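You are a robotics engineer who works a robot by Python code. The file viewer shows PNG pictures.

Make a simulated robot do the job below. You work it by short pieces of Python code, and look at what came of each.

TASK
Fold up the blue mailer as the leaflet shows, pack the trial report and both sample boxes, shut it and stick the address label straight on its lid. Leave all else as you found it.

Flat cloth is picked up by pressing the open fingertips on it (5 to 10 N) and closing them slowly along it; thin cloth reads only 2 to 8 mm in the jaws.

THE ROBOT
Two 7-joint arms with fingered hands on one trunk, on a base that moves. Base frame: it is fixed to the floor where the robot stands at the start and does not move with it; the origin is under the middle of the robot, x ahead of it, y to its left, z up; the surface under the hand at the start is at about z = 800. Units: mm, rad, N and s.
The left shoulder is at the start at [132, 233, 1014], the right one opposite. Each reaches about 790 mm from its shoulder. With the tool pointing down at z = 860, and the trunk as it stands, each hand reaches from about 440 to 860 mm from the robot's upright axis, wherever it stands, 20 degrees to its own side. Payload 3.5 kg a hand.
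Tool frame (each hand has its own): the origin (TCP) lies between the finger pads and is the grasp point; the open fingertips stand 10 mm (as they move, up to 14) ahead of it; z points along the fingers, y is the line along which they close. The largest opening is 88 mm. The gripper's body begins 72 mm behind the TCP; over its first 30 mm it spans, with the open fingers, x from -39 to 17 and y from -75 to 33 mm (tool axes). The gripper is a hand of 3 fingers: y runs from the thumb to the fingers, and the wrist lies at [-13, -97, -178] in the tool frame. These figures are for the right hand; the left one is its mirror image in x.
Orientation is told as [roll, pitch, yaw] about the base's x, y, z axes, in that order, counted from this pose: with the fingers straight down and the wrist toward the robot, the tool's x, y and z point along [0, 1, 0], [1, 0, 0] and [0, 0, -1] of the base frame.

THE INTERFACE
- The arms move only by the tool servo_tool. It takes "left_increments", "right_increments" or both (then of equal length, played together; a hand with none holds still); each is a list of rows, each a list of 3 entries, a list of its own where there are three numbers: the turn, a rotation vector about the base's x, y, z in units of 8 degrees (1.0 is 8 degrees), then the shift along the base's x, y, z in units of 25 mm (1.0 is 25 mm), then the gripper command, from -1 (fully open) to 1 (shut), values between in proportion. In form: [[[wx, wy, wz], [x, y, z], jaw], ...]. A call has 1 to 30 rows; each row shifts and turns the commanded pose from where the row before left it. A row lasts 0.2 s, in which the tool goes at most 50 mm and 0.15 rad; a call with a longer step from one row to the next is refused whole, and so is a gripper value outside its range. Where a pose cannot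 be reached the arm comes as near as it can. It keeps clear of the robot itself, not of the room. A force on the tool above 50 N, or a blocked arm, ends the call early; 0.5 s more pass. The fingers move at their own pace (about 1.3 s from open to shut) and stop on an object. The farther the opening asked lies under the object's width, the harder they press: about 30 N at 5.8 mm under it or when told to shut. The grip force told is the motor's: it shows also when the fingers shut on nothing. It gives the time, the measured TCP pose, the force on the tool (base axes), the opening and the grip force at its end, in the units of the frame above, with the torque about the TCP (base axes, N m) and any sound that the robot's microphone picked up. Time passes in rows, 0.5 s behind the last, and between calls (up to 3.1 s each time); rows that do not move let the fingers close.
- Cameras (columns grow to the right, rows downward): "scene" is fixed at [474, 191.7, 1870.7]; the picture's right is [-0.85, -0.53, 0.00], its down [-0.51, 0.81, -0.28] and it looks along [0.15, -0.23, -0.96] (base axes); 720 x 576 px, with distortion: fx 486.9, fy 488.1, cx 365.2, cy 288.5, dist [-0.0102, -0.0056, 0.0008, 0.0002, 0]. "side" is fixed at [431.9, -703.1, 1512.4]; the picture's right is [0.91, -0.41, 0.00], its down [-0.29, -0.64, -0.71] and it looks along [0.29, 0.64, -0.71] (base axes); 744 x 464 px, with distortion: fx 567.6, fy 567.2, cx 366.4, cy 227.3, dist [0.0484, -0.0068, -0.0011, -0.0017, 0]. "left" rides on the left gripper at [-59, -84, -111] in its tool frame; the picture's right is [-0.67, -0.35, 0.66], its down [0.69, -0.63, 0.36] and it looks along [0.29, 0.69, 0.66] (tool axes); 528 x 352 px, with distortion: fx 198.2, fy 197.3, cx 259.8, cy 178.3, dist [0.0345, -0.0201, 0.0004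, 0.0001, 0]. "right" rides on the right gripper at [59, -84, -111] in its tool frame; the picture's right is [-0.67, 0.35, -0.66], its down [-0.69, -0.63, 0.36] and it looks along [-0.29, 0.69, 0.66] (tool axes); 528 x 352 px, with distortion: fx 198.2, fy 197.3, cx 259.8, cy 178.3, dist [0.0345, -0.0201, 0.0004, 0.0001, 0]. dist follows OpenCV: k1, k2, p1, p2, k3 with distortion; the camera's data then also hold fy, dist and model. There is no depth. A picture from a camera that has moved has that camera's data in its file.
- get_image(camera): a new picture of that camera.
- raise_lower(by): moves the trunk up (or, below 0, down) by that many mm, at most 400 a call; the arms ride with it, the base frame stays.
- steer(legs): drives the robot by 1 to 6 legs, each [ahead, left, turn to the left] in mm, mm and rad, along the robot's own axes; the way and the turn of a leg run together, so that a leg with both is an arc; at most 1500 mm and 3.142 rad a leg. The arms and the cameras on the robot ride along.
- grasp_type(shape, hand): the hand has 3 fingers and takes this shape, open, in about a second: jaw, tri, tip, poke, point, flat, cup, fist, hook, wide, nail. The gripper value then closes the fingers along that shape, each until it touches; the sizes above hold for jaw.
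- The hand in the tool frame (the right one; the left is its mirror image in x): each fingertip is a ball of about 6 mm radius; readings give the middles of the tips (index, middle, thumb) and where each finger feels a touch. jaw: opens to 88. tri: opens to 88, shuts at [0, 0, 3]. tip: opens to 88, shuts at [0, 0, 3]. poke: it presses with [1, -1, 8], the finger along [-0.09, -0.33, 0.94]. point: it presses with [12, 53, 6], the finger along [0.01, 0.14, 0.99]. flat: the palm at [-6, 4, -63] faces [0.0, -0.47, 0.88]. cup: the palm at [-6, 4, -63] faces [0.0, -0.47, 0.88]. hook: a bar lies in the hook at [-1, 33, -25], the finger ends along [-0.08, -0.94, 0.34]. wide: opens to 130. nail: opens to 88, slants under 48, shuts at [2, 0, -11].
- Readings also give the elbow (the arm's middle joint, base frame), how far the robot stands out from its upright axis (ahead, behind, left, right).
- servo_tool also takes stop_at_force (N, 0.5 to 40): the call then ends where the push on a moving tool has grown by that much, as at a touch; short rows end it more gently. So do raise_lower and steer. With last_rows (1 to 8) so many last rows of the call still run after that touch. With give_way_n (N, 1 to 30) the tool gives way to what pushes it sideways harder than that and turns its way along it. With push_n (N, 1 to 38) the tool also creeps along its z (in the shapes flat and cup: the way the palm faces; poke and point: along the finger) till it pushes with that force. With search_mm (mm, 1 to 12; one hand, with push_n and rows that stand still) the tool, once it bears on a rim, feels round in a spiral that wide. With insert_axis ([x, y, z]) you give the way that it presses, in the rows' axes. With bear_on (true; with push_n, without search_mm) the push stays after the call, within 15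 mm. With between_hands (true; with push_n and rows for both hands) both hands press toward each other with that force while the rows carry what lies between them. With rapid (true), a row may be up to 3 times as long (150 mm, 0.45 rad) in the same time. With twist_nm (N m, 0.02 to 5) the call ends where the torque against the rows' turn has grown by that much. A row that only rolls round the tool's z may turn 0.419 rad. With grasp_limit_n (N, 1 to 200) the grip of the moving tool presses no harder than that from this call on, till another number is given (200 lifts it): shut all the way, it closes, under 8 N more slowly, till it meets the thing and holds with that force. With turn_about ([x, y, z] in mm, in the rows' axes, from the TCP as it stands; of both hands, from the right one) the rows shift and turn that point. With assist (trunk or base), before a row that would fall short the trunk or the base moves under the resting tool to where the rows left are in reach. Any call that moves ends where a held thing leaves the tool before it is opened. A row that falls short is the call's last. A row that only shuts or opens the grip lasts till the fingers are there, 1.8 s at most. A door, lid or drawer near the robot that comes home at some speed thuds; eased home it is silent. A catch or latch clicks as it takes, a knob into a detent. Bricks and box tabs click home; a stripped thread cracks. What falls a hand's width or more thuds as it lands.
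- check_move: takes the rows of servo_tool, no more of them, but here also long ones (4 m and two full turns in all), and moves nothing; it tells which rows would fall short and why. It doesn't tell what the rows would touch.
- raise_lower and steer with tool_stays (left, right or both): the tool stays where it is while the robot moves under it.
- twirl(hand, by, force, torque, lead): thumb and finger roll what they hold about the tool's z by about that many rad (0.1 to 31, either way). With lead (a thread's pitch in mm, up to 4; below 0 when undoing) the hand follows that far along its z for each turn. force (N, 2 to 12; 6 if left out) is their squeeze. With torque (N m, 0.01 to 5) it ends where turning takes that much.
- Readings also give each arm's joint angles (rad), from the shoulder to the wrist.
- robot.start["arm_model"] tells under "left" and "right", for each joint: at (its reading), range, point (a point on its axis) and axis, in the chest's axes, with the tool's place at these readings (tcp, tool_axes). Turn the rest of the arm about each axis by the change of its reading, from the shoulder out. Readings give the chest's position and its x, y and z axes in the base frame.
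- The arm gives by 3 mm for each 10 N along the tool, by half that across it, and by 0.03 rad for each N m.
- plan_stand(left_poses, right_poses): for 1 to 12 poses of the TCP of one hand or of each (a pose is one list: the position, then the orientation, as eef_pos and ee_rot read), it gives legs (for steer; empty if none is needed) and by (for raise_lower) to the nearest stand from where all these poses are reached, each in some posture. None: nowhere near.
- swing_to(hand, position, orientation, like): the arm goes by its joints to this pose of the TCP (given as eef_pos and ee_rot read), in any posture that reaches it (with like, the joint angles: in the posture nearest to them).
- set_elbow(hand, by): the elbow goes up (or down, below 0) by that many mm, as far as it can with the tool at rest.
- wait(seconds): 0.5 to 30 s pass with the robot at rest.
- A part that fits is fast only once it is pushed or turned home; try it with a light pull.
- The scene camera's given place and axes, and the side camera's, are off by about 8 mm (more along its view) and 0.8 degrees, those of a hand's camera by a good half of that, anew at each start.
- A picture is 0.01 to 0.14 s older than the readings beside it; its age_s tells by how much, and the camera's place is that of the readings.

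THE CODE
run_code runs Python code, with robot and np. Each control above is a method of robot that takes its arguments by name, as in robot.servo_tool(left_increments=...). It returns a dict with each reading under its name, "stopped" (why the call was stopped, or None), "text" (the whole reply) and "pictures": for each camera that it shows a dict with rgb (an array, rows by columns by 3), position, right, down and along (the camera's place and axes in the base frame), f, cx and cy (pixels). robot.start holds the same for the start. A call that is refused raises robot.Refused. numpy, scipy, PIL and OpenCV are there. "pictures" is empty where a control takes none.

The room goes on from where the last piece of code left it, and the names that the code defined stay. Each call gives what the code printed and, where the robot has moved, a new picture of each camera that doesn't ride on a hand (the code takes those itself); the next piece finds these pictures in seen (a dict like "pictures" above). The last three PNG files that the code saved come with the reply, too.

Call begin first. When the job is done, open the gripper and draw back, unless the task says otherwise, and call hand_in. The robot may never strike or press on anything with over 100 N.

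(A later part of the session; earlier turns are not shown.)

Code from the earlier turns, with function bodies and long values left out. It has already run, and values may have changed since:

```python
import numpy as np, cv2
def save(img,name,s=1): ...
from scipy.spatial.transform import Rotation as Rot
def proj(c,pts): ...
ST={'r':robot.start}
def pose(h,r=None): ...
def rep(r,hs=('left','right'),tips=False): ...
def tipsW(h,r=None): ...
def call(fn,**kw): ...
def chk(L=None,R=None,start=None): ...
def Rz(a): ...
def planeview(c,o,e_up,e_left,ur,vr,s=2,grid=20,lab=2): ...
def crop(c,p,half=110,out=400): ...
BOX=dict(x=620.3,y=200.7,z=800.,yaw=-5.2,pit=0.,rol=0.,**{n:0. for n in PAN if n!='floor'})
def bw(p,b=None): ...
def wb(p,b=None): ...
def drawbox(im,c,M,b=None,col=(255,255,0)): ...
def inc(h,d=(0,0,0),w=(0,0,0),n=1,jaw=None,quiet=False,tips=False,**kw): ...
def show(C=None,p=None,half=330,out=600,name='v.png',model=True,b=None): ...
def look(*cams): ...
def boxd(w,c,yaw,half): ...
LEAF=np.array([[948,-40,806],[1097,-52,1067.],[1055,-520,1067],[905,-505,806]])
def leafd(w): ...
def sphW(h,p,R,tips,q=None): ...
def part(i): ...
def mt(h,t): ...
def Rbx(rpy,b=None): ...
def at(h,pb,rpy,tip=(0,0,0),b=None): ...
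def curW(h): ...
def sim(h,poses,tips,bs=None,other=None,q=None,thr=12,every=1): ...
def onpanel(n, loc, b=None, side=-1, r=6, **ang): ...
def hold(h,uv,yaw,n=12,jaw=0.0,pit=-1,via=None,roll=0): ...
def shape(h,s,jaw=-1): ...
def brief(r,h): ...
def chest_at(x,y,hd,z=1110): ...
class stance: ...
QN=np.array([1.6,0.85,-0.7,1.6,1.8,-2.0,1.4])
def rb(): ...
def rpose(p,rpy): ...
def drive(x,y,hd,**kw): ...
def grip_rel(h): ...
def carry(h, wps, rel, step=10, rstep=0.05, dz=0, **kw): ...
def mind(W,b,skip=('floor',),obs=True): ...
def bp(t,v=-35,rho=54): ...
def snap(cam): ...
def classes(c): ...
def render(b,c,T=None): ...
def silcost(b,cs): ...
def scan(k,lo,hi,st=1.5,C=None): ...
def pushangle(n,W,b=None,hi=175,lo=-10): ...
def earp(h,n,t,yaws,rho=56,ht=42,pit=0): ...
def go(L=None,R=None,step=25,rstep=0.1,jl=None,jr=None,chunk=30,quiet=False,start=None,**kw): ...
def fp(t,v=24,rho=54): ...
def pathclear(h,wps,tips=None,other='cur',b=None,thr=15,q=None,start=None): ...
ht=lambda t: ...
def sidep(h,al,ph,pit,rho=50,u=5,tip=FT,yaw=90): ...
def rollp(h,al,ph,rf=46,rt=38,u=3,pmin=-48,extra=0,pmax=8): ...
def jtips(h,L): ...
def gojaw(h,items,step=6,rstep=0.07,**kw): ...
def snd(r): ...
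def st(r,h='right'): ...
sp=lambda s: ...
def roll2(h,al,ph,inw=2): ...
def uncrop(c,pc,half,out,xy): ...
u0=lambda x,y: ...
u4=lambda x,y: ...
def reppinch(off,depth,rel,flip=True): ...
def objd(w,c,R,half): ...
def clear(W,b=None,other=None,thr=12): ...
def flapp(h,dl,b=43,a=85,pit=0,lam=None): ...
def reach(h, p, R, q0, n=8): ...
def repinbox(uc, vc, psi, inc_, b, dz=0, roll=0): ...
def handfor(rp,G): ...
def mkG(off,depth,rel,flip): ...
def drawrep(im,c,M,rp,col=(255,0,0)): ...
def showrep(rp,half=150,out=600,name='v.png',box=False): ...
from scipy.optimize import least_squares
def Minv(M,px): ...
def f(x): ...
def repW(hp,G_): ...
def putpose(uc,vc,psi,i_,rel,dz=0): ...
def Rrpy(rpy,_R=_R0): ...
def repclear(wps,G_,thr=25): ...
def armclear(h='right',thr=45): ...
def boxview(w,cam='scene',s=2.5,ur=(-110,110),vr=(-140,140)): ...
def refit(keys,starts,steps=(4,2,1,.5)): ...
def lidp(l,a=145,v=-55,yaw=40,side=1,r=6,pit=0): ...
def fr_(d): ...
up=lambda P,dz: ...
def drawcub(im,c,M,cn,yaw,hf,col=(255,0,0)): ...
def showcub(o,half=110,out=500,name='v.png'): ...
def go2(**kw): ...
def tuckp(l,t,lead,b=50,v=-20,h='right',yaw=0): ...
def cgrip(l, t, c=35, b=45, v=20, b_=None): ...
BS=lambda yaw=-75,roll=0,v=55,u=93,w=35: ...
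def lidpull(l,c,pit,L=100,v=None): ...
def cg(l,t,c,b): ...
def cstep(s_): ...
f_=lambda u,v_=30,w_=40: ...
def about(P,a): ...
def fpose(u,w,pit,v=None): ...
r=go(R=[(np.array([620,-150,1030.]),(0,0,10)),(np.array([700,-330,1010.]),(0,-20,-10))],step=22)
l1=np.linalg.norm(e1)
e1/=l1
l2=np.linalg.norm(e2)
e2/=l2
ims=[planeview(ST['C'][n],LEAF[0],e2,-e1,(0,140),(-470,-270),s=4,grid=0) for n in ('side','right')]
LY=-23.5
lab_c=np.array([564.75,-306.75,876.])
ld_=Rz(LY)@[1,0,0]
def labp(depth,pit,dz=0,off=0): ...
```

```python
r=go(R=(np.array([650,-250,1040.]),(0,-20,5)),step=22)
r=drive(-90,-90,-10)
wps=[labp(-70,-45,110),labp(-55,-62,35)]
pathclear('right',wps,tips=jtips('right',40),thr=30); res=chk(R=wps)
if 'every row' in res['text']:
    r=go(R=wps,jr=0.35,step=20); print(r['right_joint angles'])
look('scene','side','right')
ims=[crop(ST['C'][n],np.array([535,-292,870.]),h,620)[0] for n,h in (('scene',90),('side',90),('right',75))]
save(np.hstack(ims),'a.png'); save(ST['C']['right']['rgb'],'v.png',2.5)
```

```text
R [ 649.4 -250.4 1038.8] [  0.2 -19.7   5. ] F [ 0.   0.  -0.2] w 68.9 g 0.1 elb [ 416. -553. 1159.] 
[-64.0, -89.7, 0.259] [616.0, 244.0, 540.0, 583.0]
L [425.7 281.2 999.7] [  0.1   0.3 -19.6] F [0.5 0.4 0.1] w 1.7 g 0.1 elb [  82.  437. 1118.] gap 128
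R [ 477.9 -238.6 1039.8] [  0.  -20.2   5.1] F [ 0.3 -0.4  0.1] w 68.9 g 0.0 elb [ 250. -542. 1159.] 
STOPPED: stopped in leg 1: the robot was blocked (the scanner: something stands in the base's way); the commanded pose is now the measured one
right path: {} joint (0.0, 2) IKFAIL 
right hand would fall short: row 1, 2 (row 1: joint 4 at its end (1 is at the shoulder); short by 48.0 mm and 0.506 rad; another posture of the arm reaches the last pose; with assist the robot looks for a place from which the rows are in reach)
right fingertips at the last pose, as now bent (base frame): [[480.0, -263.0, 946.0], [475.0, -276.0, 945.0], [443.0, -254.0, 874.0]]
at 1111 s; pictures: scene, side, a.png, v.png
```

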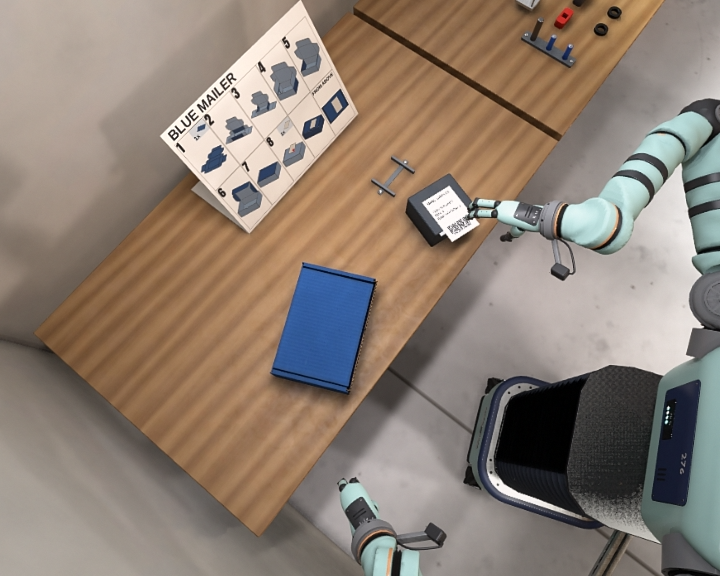

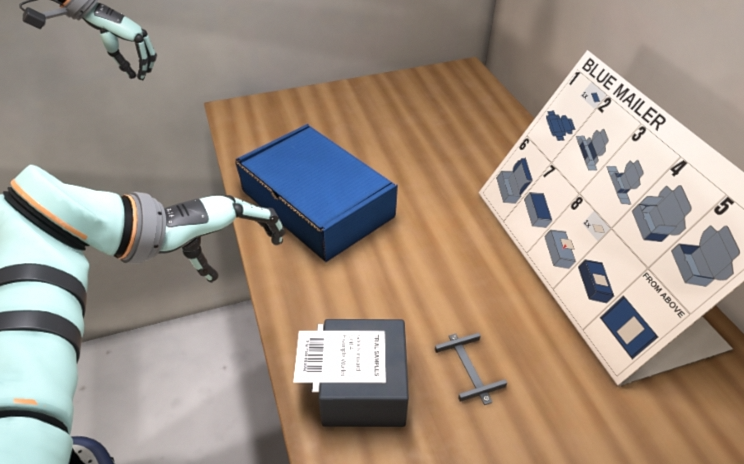

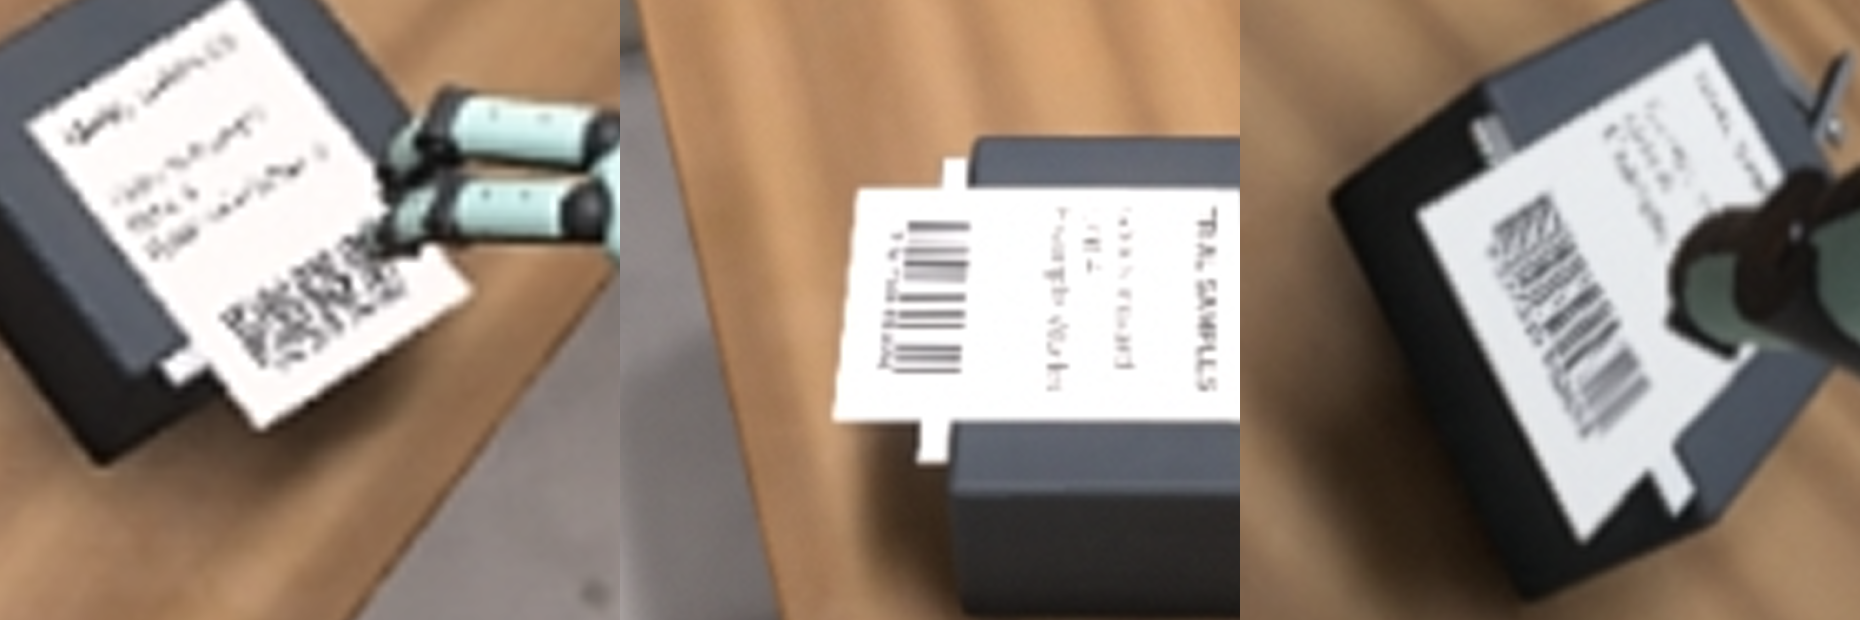

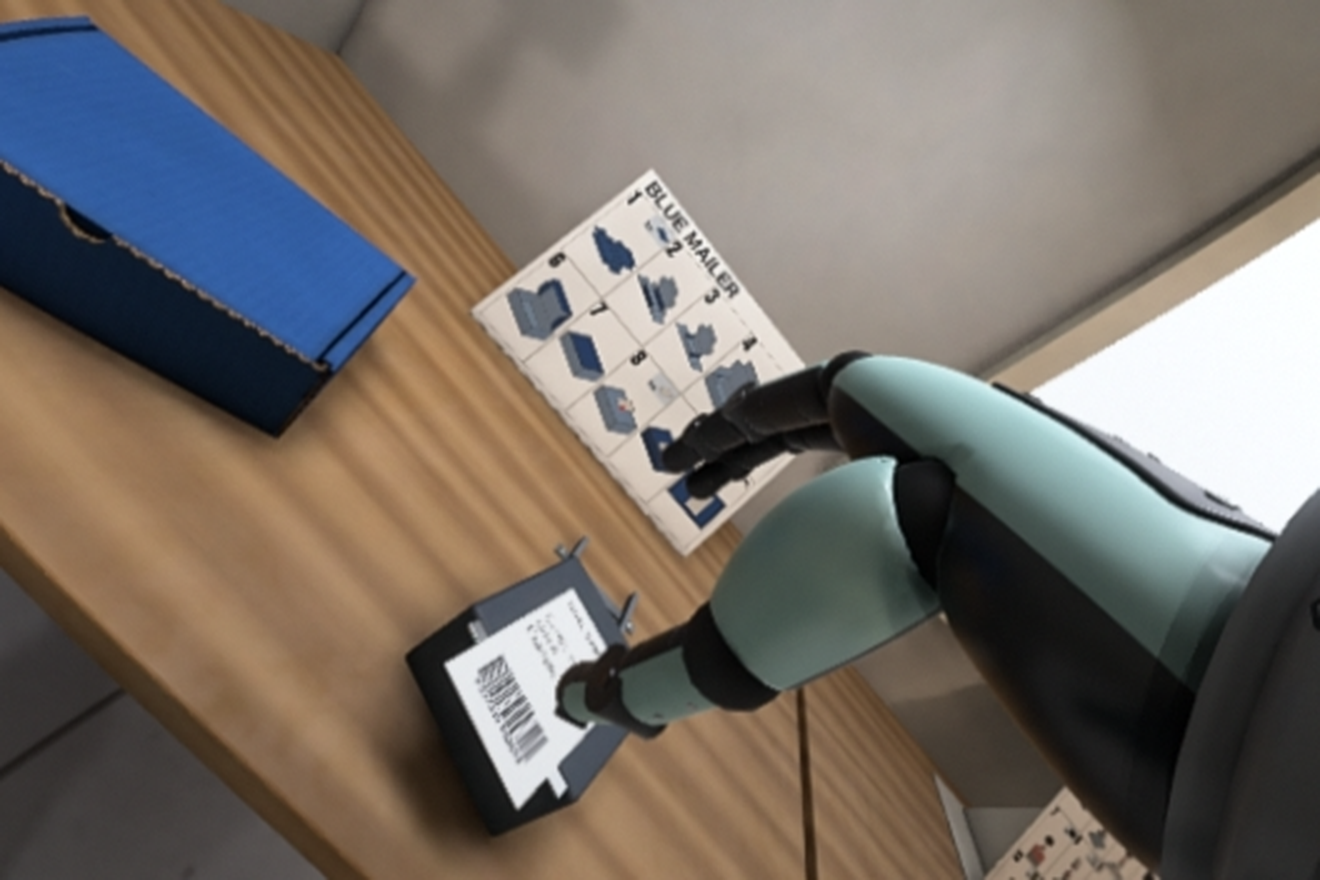

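```python
r=drive(-42,-98,15)
r=drive(*rb()[0][:2],-8)
wps=[labp(-70,-45,110),labp(-55,-62,35)]
pathclear('right',wps,tips=jtips('right',40),thr=30); res=chk(R=wps+[labp(-40,-70),labp(14,-70)])
```

```text
[-45.7, -97.7, 0.269] [617.0, 258.0, 539.0, 583.0]
L [ 450.7  271.2 1000.2] [  0.1   0.3 -19.7] F [-0.4 -0.1  0. ] w 1.7 g 0.1 elb [ 101.  425. 1116.] gap 139
R [ 502.3 -248.1 1038.3] [  0.1 -20.1   5.1] F [ 0.6 -0.3 -0.1] w 68.9 g 0.0 elb [ 270. -550. 1160.] 
[-37.4, -100.3, -0.141] [616.0, 264.0, 541.0, 582.0]
L [556.3  48.1 999.1] [  0.1   0.2 -42.6] F [0.1 0.  0. ] w 1.7 g 0.1 elb [ 296.  325. 1114.] gap 229
R [ 399.  -450.2 1040.2] [  0.  -20.  -18.1] F [-0.2  0.1  0.5] w 68.9 g 0.0 elb [  70. -639. 1160.] 
right path: {} joint (0.01, 4)  
every row is in reach
right fingertips at the last pose, as now bent (base frame): [[538.0, -288.0, 912.0], [533.0, -301.0, 912.0], [510.0, -283.0, 836.0]]
at 1114 s; pictures: scene, side
```

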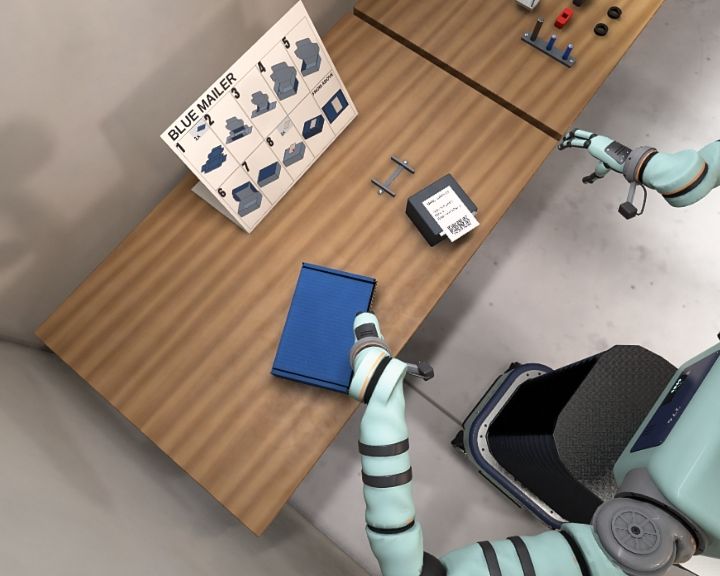

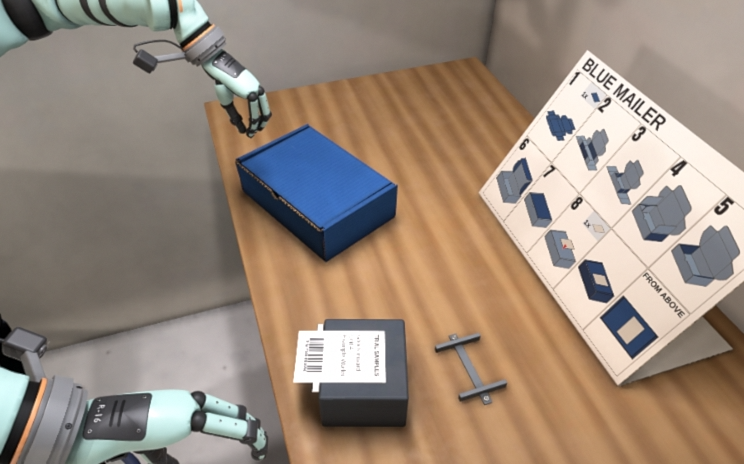

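```python
look('scene','side')
def whitequad(c,p,half=75,thr=215):
    # sub-pixel outline of the bright label near world point p, as edge points in pixels
    im,M=crop(c,p,half,600); g=im.min(2); m=(g>thr).astype(np.uint8); return im,M,m
ims=[planeview(ST['C'][n],lab_c,ld_,Rz(LY)@[0,1,0],(-80,80),(-70,70),s=4.5,grid=10) for n in('scene','side')]
wps=[labp(-20,-45,120),labp(-45,-62,35)]
pathclear('right',wps,tips=jtips('right',40),thr=30)
r=go(R=wps,jr=0.35,step=20); print(r['right_joint angles'])
look('scene','side','right')
ims.append(planeview(ST['C']['right'],lab_c,ld_,Rz(LY)@[0,1,0],(-80,80),(-70,70),s=4.5,grid=10))
save(np.hstack(ims),'a.png'); save(ST['C']['right']['rgb'],'v.png',2.5)
```

```text
right path: {} joint (0.06, 4)  
R [ 465.6 -263.8  911.5] [ -0.7 -62.3 -22.7] F [ 0.  -0.4  0.2] w 30.2 g 0.1 elb [ 223. -478.  944.] 
[1.038, 0.588, -1.368, 2.002, 0.117, -2.417, 2.496]
at 1118 s; pictures: scene, side, a.png, v.png
```

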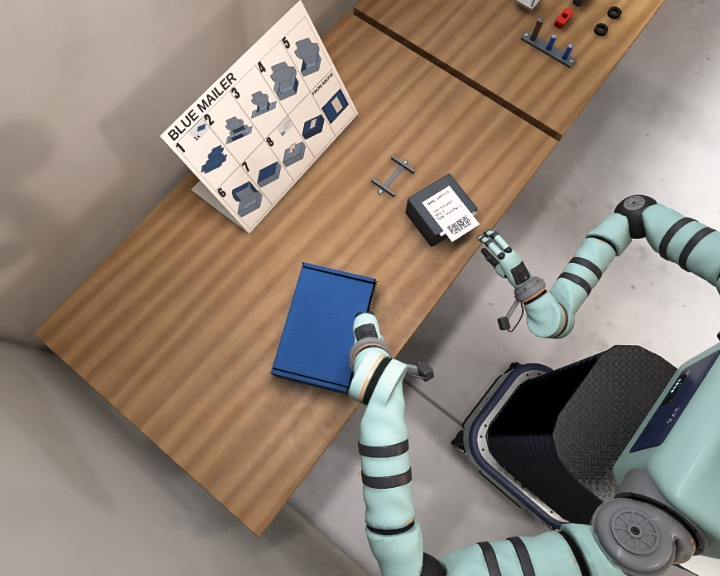

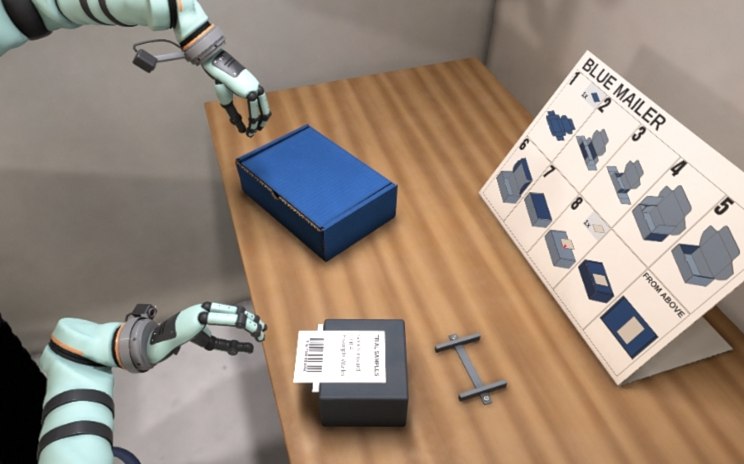

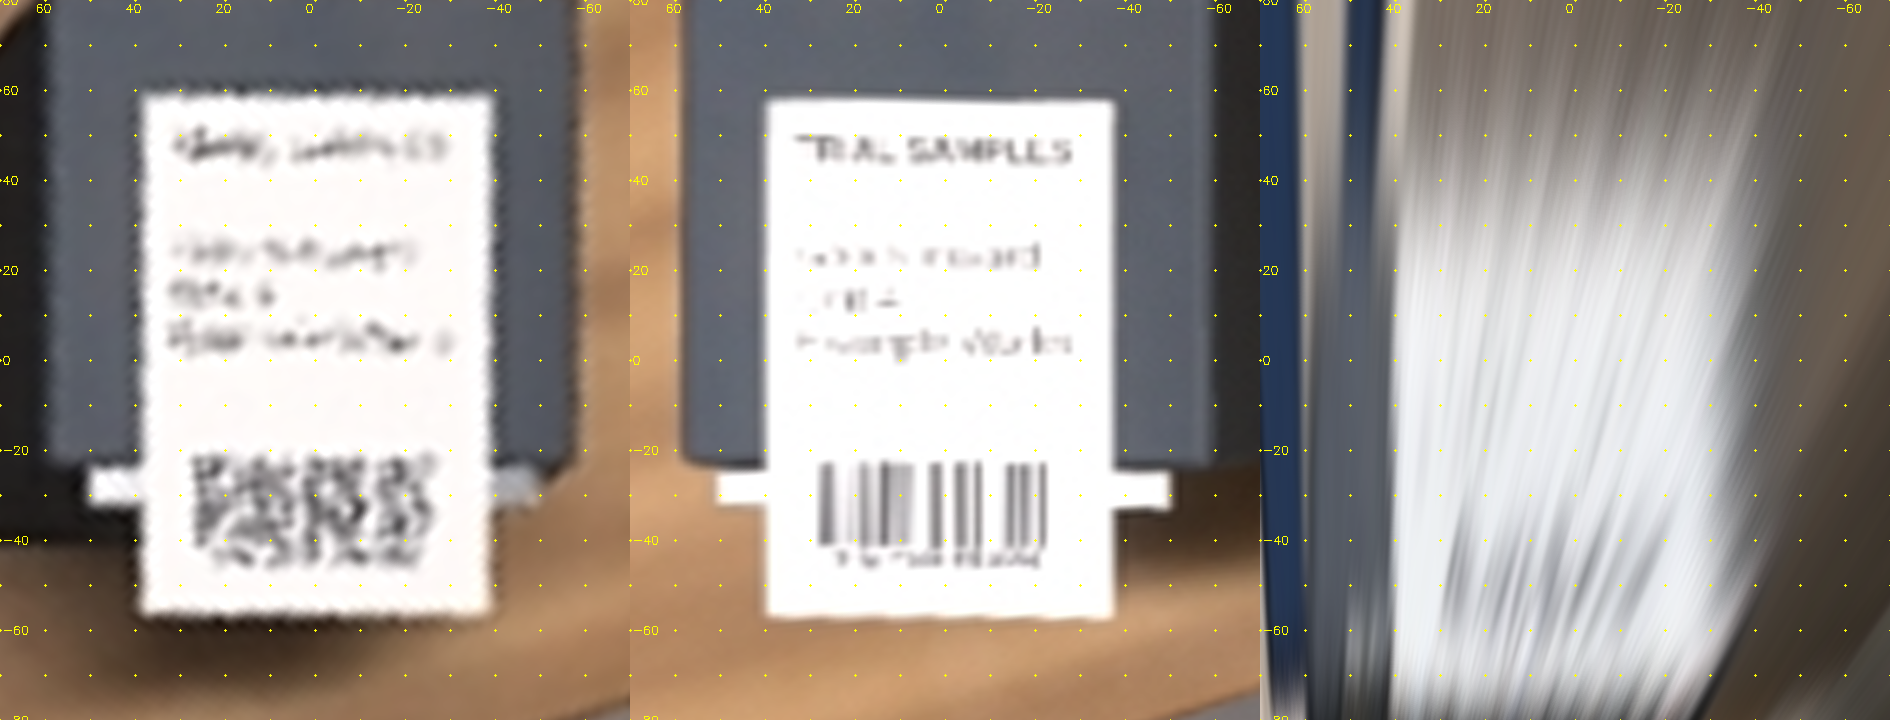

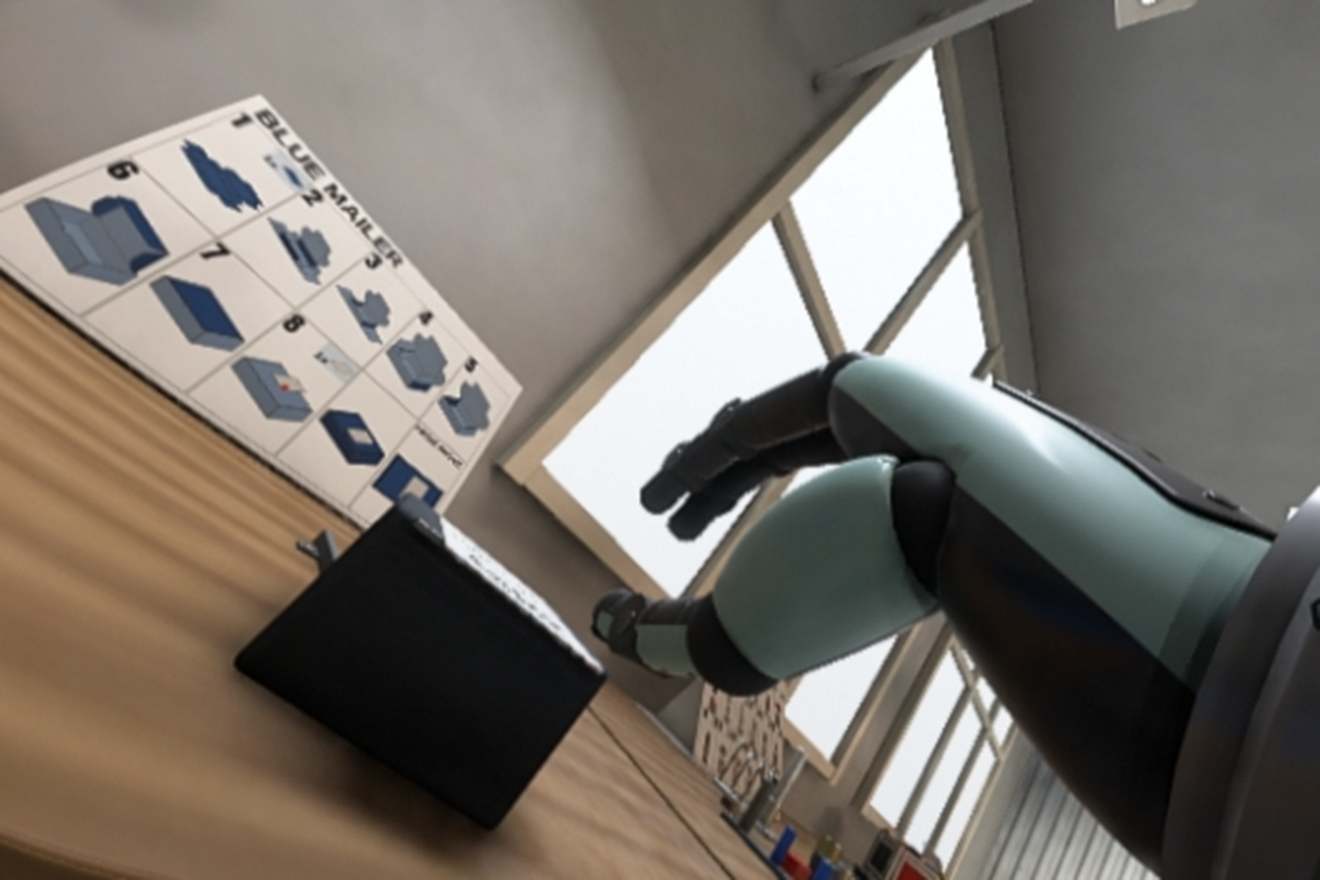

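```python
lab_c=lab_c+ld_*0.5; 
def labp(depth,pit,dz=0,off=0): 
    R=Rrpy(np.radians([0,pit,LY])); return lab_c-ld_*(57.5-depth)+Rz(LY)@[0,off,0]+[0,0,dz]-R[:,2]*2.8,R
wps=[labp(-40,-80,5,1),labp(-15,-80,0,1),labp(13,-80,0,1)]
o=pathclear('right',wps,thr=30); res=chk(R=wps)
if 'every row' in res['text']:
    r=go(R=wps[:2],step=10); 
    look('right'); a_=crop(ST['C']['right'],lab_c-ld_*50,60,620)[0]
    r=go(R=wps[2],step=4,stop_at_force=2); print(((tipsW('right')-lab_c)@Rz(LY)).round(1),r['right_joint angles'])
look('scene','side','right')
ims=[crop(ST['C'][n],lab_c-ld_*50,h,620)[0] for n,h in (('side',70),('right',60))]
save(np.hstack([a_]+ims),'a.png')
```

```text
right path: {'label': (11, 'mid', '6/8'), 'disp': (0, 'thumb', '8/8')} joint (0.31, 7)  
every row is in reach
right fingertips at the last pose, as now bent (base frame): [[531.0, -284.0, 896.0], [526.0, -297.0, 896.0], [522.0, -285.0, 856.0]]
R [ 496.4 -275.5  877. ] [ -0.4 -79.9 -23.3] F [-0.7 -1.4 -0.2] w 30.2 g 0.2 elb [ 210. -458.  918.] 
R [ 522.6 -285.7  875.1] [  1.3 -79.9 -24.3] F [-0.3 -0.4  0.5] w 30.2 g 0.0 elb [ 219. -458.  927.] 
[[-40.3   7.2  18.3]
 [-40.3  -6.2  18.1]
 [-49.1   2.2 -21.6]] [1.014, 0.511, -1.436, 1.529, -0.316, -2.185, 2.651]
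at 1122 s; pictures: scene, side, a.png
```

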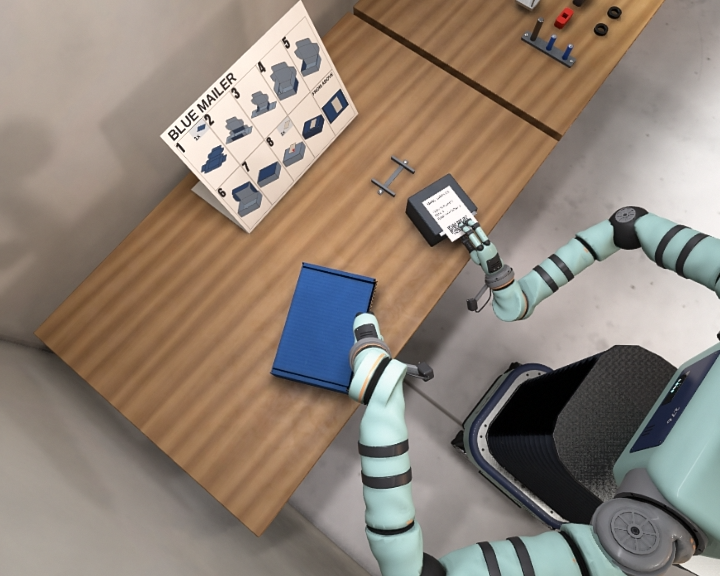

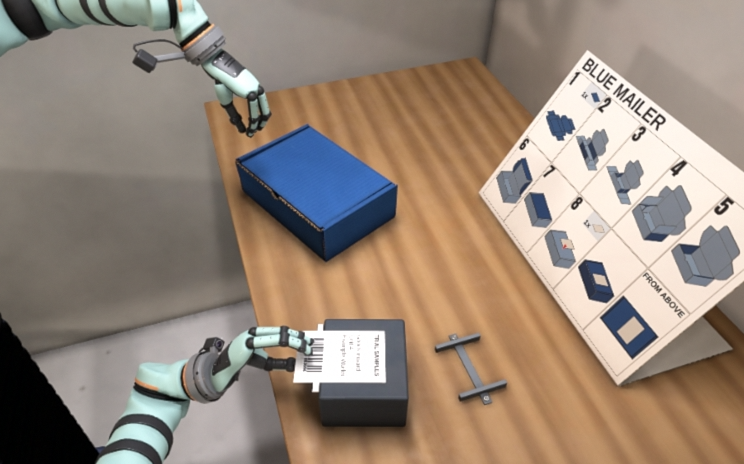

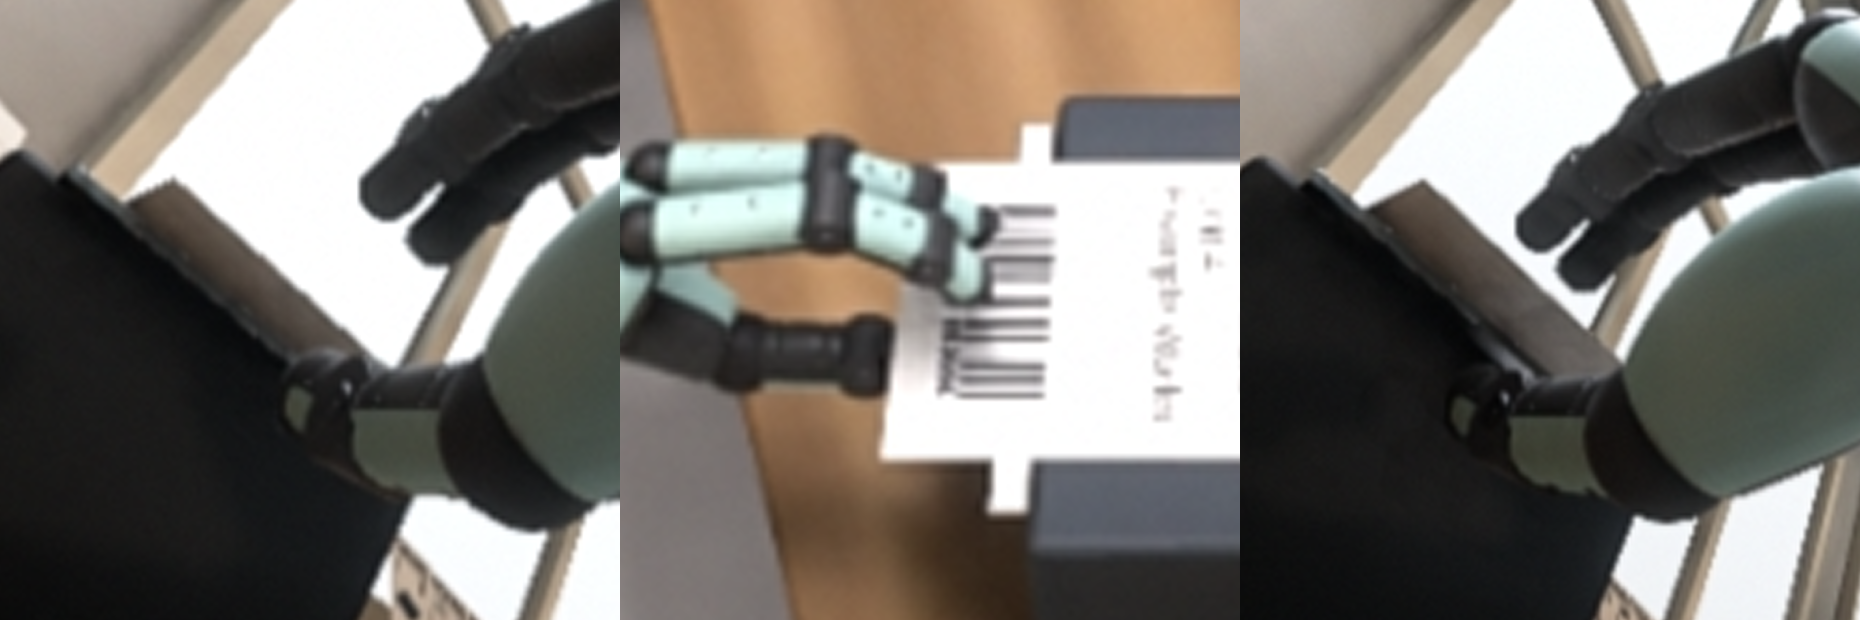

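```python
c=ST['C']['right']; M_=crop(c,lab_c-ld_*50,60,620)[1]; lw_=Rz(LY)@[0,1,0]
for z in (873,876,879): print(z,(np.ravel(proj(c,np.r_[(lab_c-ld_*57.5+lw_*38.3)[:2],z]))@M_[:,:2].T+M_[:,2]).round(1),'seen (180,181)')
```

```text
873 [177.4 178.6] seen (180,181)
876 [187.  166.4] seen (180,181)
879 [196.4 154.5] seen (180,181)
at 1122 s; pictures: none, as the robot has not moved
```

```python
r=inc('right',n=2,jaw=1,grasp_limit_n=16,tips=True); print(((tipsW('right')-lab_c)@Rz(LY)).round(1))
for k in range(3):
    r=inc('right',-ld_*3+[0,0,1.0],n=3,quiet=True); print(np.round(np.array(r['right_force'])@Rz(LY),1),r['right_grip_width'],r['right_finger_force'],brief(r,'right').split(']',1)[1],snd(r),r['stopped'])
    if np.linalg.norm(r['right_force'])>6: break
look('scene','side','right')
ims=[crop(ST['C'][n],lab_c-ld_*20,h,620)[0] for n,h in (('scene',100),('side',100),('right',80))]
save(np.hstack(ims),'a.png')
```

```text
R [ 522.8 -284.6  877.1] [  1.2 -80.  -24.4] F [1.4 1.1 2.8] w 0.0 g 16.2 elb [ 217. -459.  931.] 
   tips [[526.9, -283.1, 880.4], [521.9, -295.2, 879.0], [523.3, -285.2, 871.8]]
  > right_touch: [[3.1, -1.0, 3.8], [-9.3, -0.2, 4.3], [-0.5, -1.4, 0.9]]
[[-44.6   6.6   4.4]
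 [-44.4  -6.5   3. ]
 [-47.1   3.2  -4.2]]
[5.6 0.8 1.1] 0.0 16.3   [[3.9, -1.3, 4.9], [-9.1, -0.4, 4.2], [-0.3, -2.0, 1.2]] None None
[-1.3  0.5 -0.3] 0.0 15.7   [[3.7, -0.6, 3.9], [-8.7, -1.0, 3.3], [0.0, -1.4, 1.4]] None None
[0.1 0.8 0.7] 0.0 15.3   [[4.2, -1.2, 4.4], [-10.5, -1.3, 3.9], [-0.1, -2.0, 1.1]] None None
at 1126 s; pictures: scene, side, a.png
```

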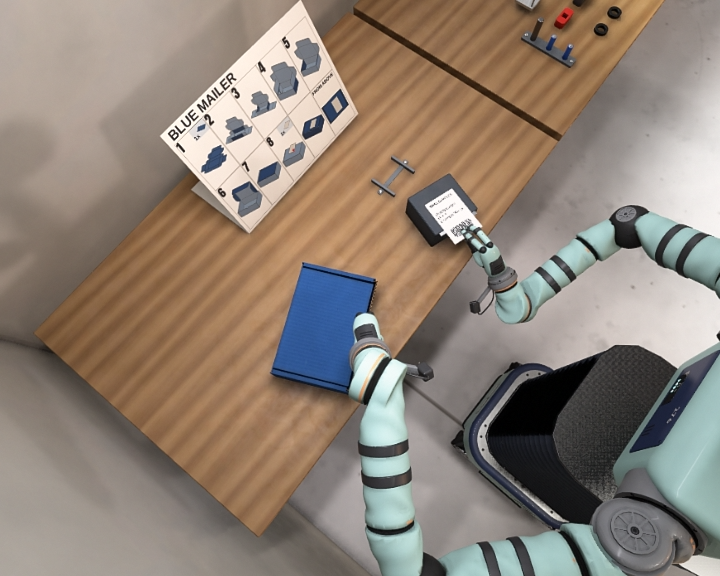

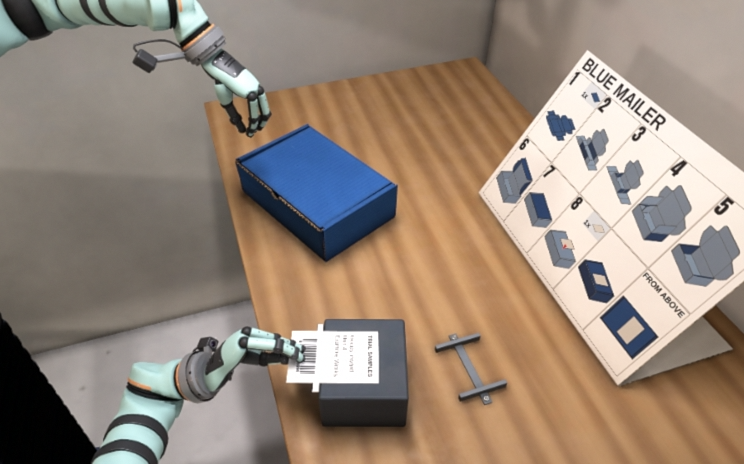

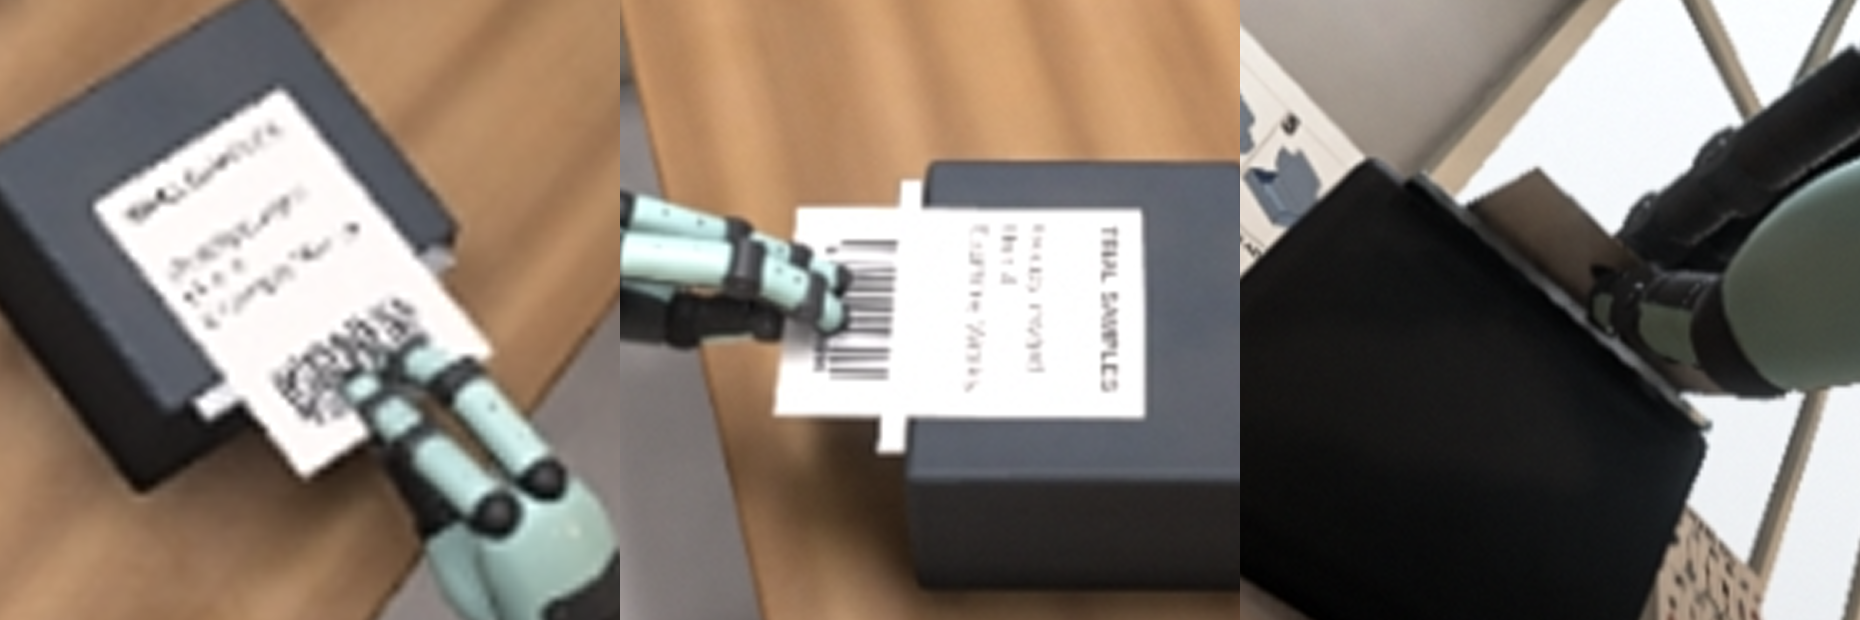

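```python
r=inc('right',-ld_*10+[0,0,20],n=5,quiet=True); print(brief(r,'right'),r['stopped'])
r=inc('right',[0,0,60],n=6,tips=True)
look('scene','side','right')
p,R=pose('right')
ims=[crop(ST['C'][n],p+R[:,2]*40,h,620)[0] for n,h in (('scene',100),('side',100),('right',80))]
save(np.hstack(ims),'a.png')
```

```text
F [0.1 0.3 0.1]  [[2.9, -1.5, 2.0], [-10.2, -1.4, 3.1], [-0.2, -1.3, 2.0]] None
R [ 506.6 -278.8  960.3] [  1.1 -79.9 -24.3] F [-0.2 -1.   0.7] w 0.0 g 16.2 elb [ 231. -483.  964.] 
   tips [[510.5, -276.5, 962.4], [506.9, -288.8, 962.8], [507.1, -279.4, 955.0]]
  > right_touch: [[4.2, -0.7, 3.4], [-9.5, -0.1, 3.4], [0.7, -0.7, 2.8]]
at 1129 s; pictures: scene, side, a.png
```

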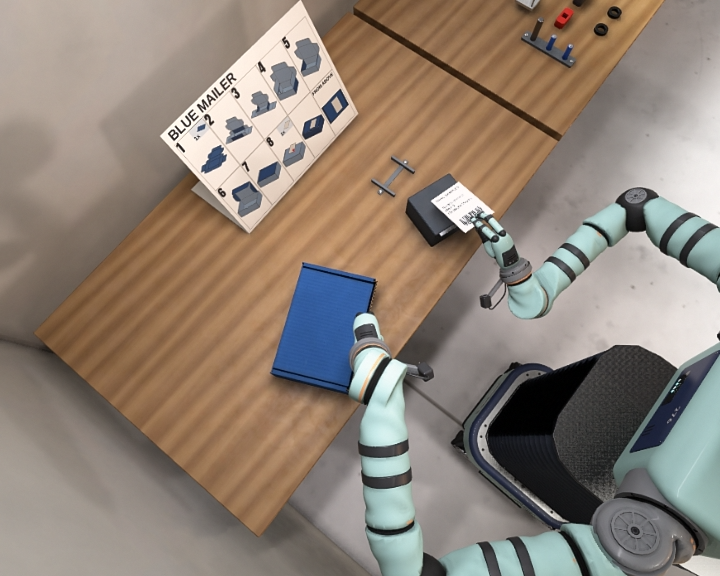

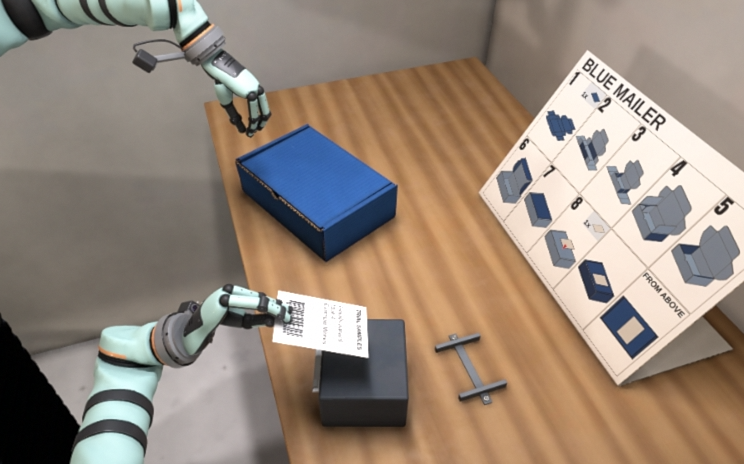

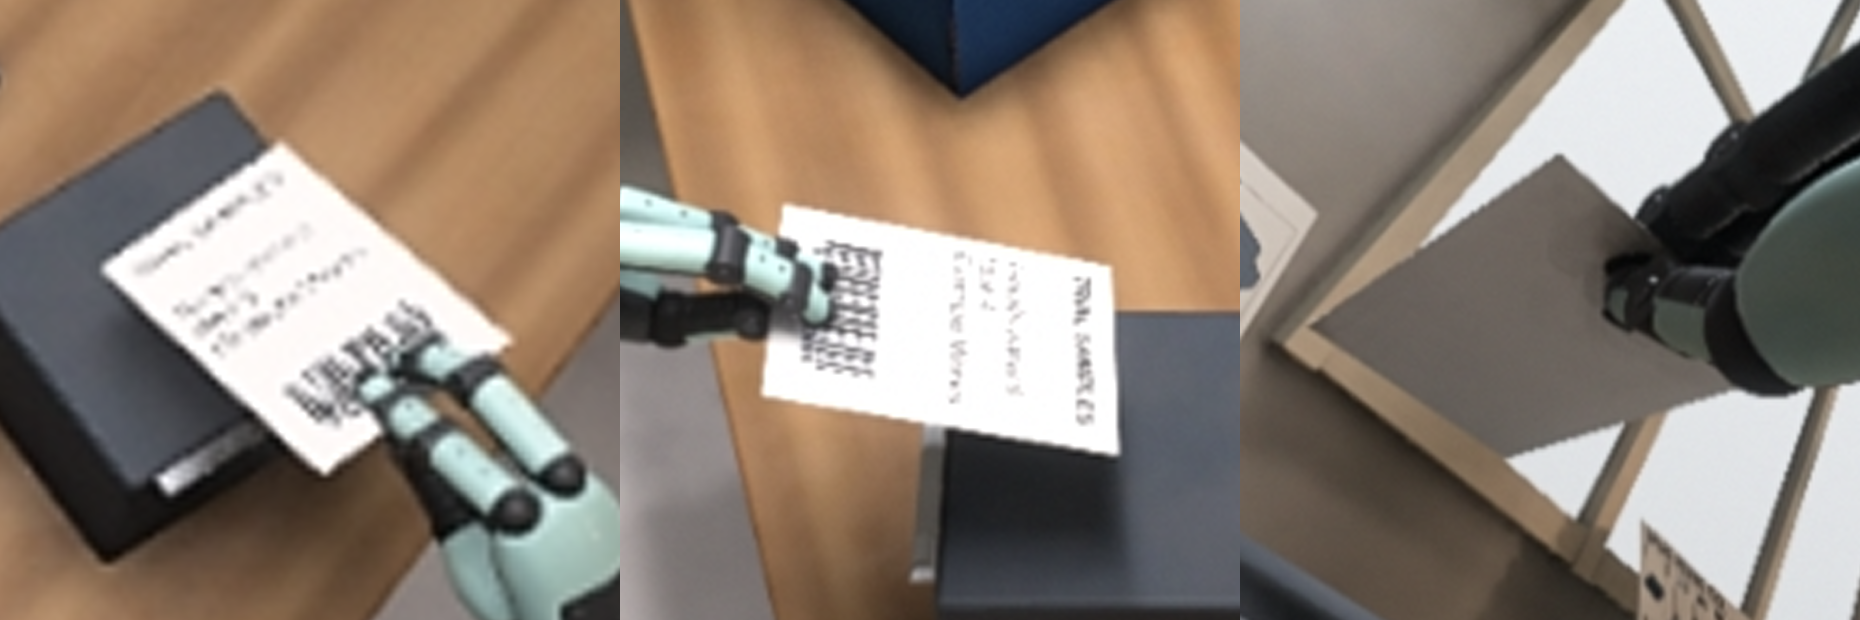

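```python
from scipy.ndimage import map_coordinates
LH=np.array([57.3,38.2])
LC=np.array([[1,1,0],[1,-1,0],[-1,-1,0],[-1,1,0]])*np.r_[LH,0]   # far-left, far-right, near-right, near-left
def lab_manual(obs_,P0_):
    def res_(x):
        RR=Rot.from_rotvec(x[3:]).as_matrix()@P0_[1]; return np.concatenate([np.ravel(proj(ST['C'][n],P0_[0]+x[:3]+RR@LC[k]))-px for n,px,k in obs_])
    s_=least_squares(res_,np.zeros(6),x_scale=[1,1,1,.01,.01,.01]); print('res',np.abs(s_.fun).max().round(1)); return P0_[0]+s_.x[:3],Rot.from_rotvec(s_.x[3:]).as_matrix()@P0_[1]
def lab_edges(P,cams=None,rng_=3.0,it=3,pr=True,fixz=None):
    for _ in range(it):
        E=[]
        for n in cams or ST['C']:
            c=ST['C'][n]; g=c['rgb'].astype(float); 
            for k in range(4):
                for t in np.linspace(0.06,0.94,22):
                    l=LC[k]*(1-t)+LC[(k+1)%4]*t; d=(LC[(k+1)%4]-LC[k]); d=d/np.linalg.norm(d)
                    if k==2 and abs(l[1])<22 and fixz is None: continue
                    a=np.ravel(proj(c,P[0]+P[1]@l)); b=np.ravel(proj(c,P[0]+P[1]@(l+d))); tn=(b-a)/np.linalg.norm(b-a); nn=np.array([tn[1],-tn[0]])
                    ss=np.arange(-rng_-1,rng_+1.01,0.25); pts=a+ss[:,None]*nn
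                    if pts.min()<1 or pts[:,0].max()>g.shape[1]-2 or pts[:,1].max()>g.shape[0]-2: continue
                    pr_=np.stack([np.mean([map_coordinates(g[...,ch],(pts+o*tn)[:,::-1].T,order=1) for o in(-1,0,1)],0) for ch in range(3)],1)
                    gr=np.linalg.norm(pr_[8:]-pr_[:-8],axis=1); i=gr.argmax()
                    if gr[i]<45 or i in(0,len(gr)-1): continue
                    w=np.clip(gr-0.6*gr[i],0,None); s0=(w*ss[4:-4]).sum()/w.sum(); E.append((n,l,a+s0*nn,nn))
        def res_(x):
            RR=Rot.from_rotvec(x[3:6]).as_matrix()@P[1]; sc=np.array([1+x[6]/LH[0],1+x[7]/LH[1],1]); out=[]
            for n in dict.fromkeys(e[0] for e in E):
                Es=[e for e in E if e[0]==n]; q=proj(ST['C'][n],P[0]+x[:3]+(np.array([e[1] for e in Es])*sc)@RR.T).reshape(-1,2)
                out.append(((q-np.array([e[2] for e in Es]))*np.array([e[3] for e in Es])).sum(1))
            out.append(x[6:8]*2); return np.concatenate(out)
        s_=least_squares(res_,np.zeros(8),x_scale=[1,1,1,.01,.01,.01,1,1],loss='soft_l1',f_scale=0.4); P=(P[0]+s_.x[:3],Rot.from_rotvec(s_.x[3:6]).as_matrix()@P[1])
    if pr: print('edges',{n:sum(e[0]==n for e in E) for n in ST['C']},'rms',np.sqrt((s_.fun**2).mean()).round(2),'size',(2*(LH+s_.x[6:8])).round(1))
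    return P
def showlab(P,half=100,out=600,name='v.png',box=False):
    ims=[]
    for n,c in ST['C'].items():
        im,M=crop(c,P[0],half,out); px=proj(c,P[0]+LC@P[1].T).reshape(-1,2)@M[:,:2].T+M[:,2]
        cv2.polylines(im,[np.round(px).astype(np.int32)],True,(255,0,0),1,cv2.LINE_AA)
        if box: drawbox(im,c,M,None)
        ims.append(im)
    save(np.hstack(ims),name)
def ypr(Rm): return np.round(Rot.from_matrix(Rm).as_euler('xyz',degrees=True),1)
MM={n:crop(ST['C'][n],p+R[:,2]*40,h,620)[1] for n,h in (('scene',100),('side',100),('right',80))}
ob=[('scene',(100,268),0),('scene',(283,141),1),('scene',(512,342),2),('scene',(324,475),3),('side',(1111-620,267),0),('side',(1119-620,456),1),('side',(761-620,394),2),('side',(785-620,204),3),('right',(1310-1240,328),0),('right',(1506-1240,458),1),('right',(1560-1240,153),3)]
LP=lab_manual([(n,Minv(MM[n],px),k) for n,px,k in ob],(p+R[:,2]*45,Rz(LY))); print(LP[0].round(1),ypr(LP[1]))
LP=lab_edges(LP); print(LP[0].round(1),ypr(LP[1]))
GL=(R.T@(LP[0]-p),R.T@LP[1]); print(GL[0].round(1),GL[1].round(2)); showlab(LP)
```

```text
res 1.3
[ 547.2 -298.3  945.1] [ -3.3  18.3 -22.9]
edges {'scene': 72, 'side': 74, 'right': 54} rms 0.62 size [114.9  76.6]
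[ 547.2 -298.5  945.2] [ -3.1  18.6 -22.7]
[-2.2 -6.9 47. ] [[ 0.01  1.    0.06]
 [-0.15 -0.06  0.99]
 [ 0.99 -0.01  0.15]]
at 1129 s; pictures: v.png
```

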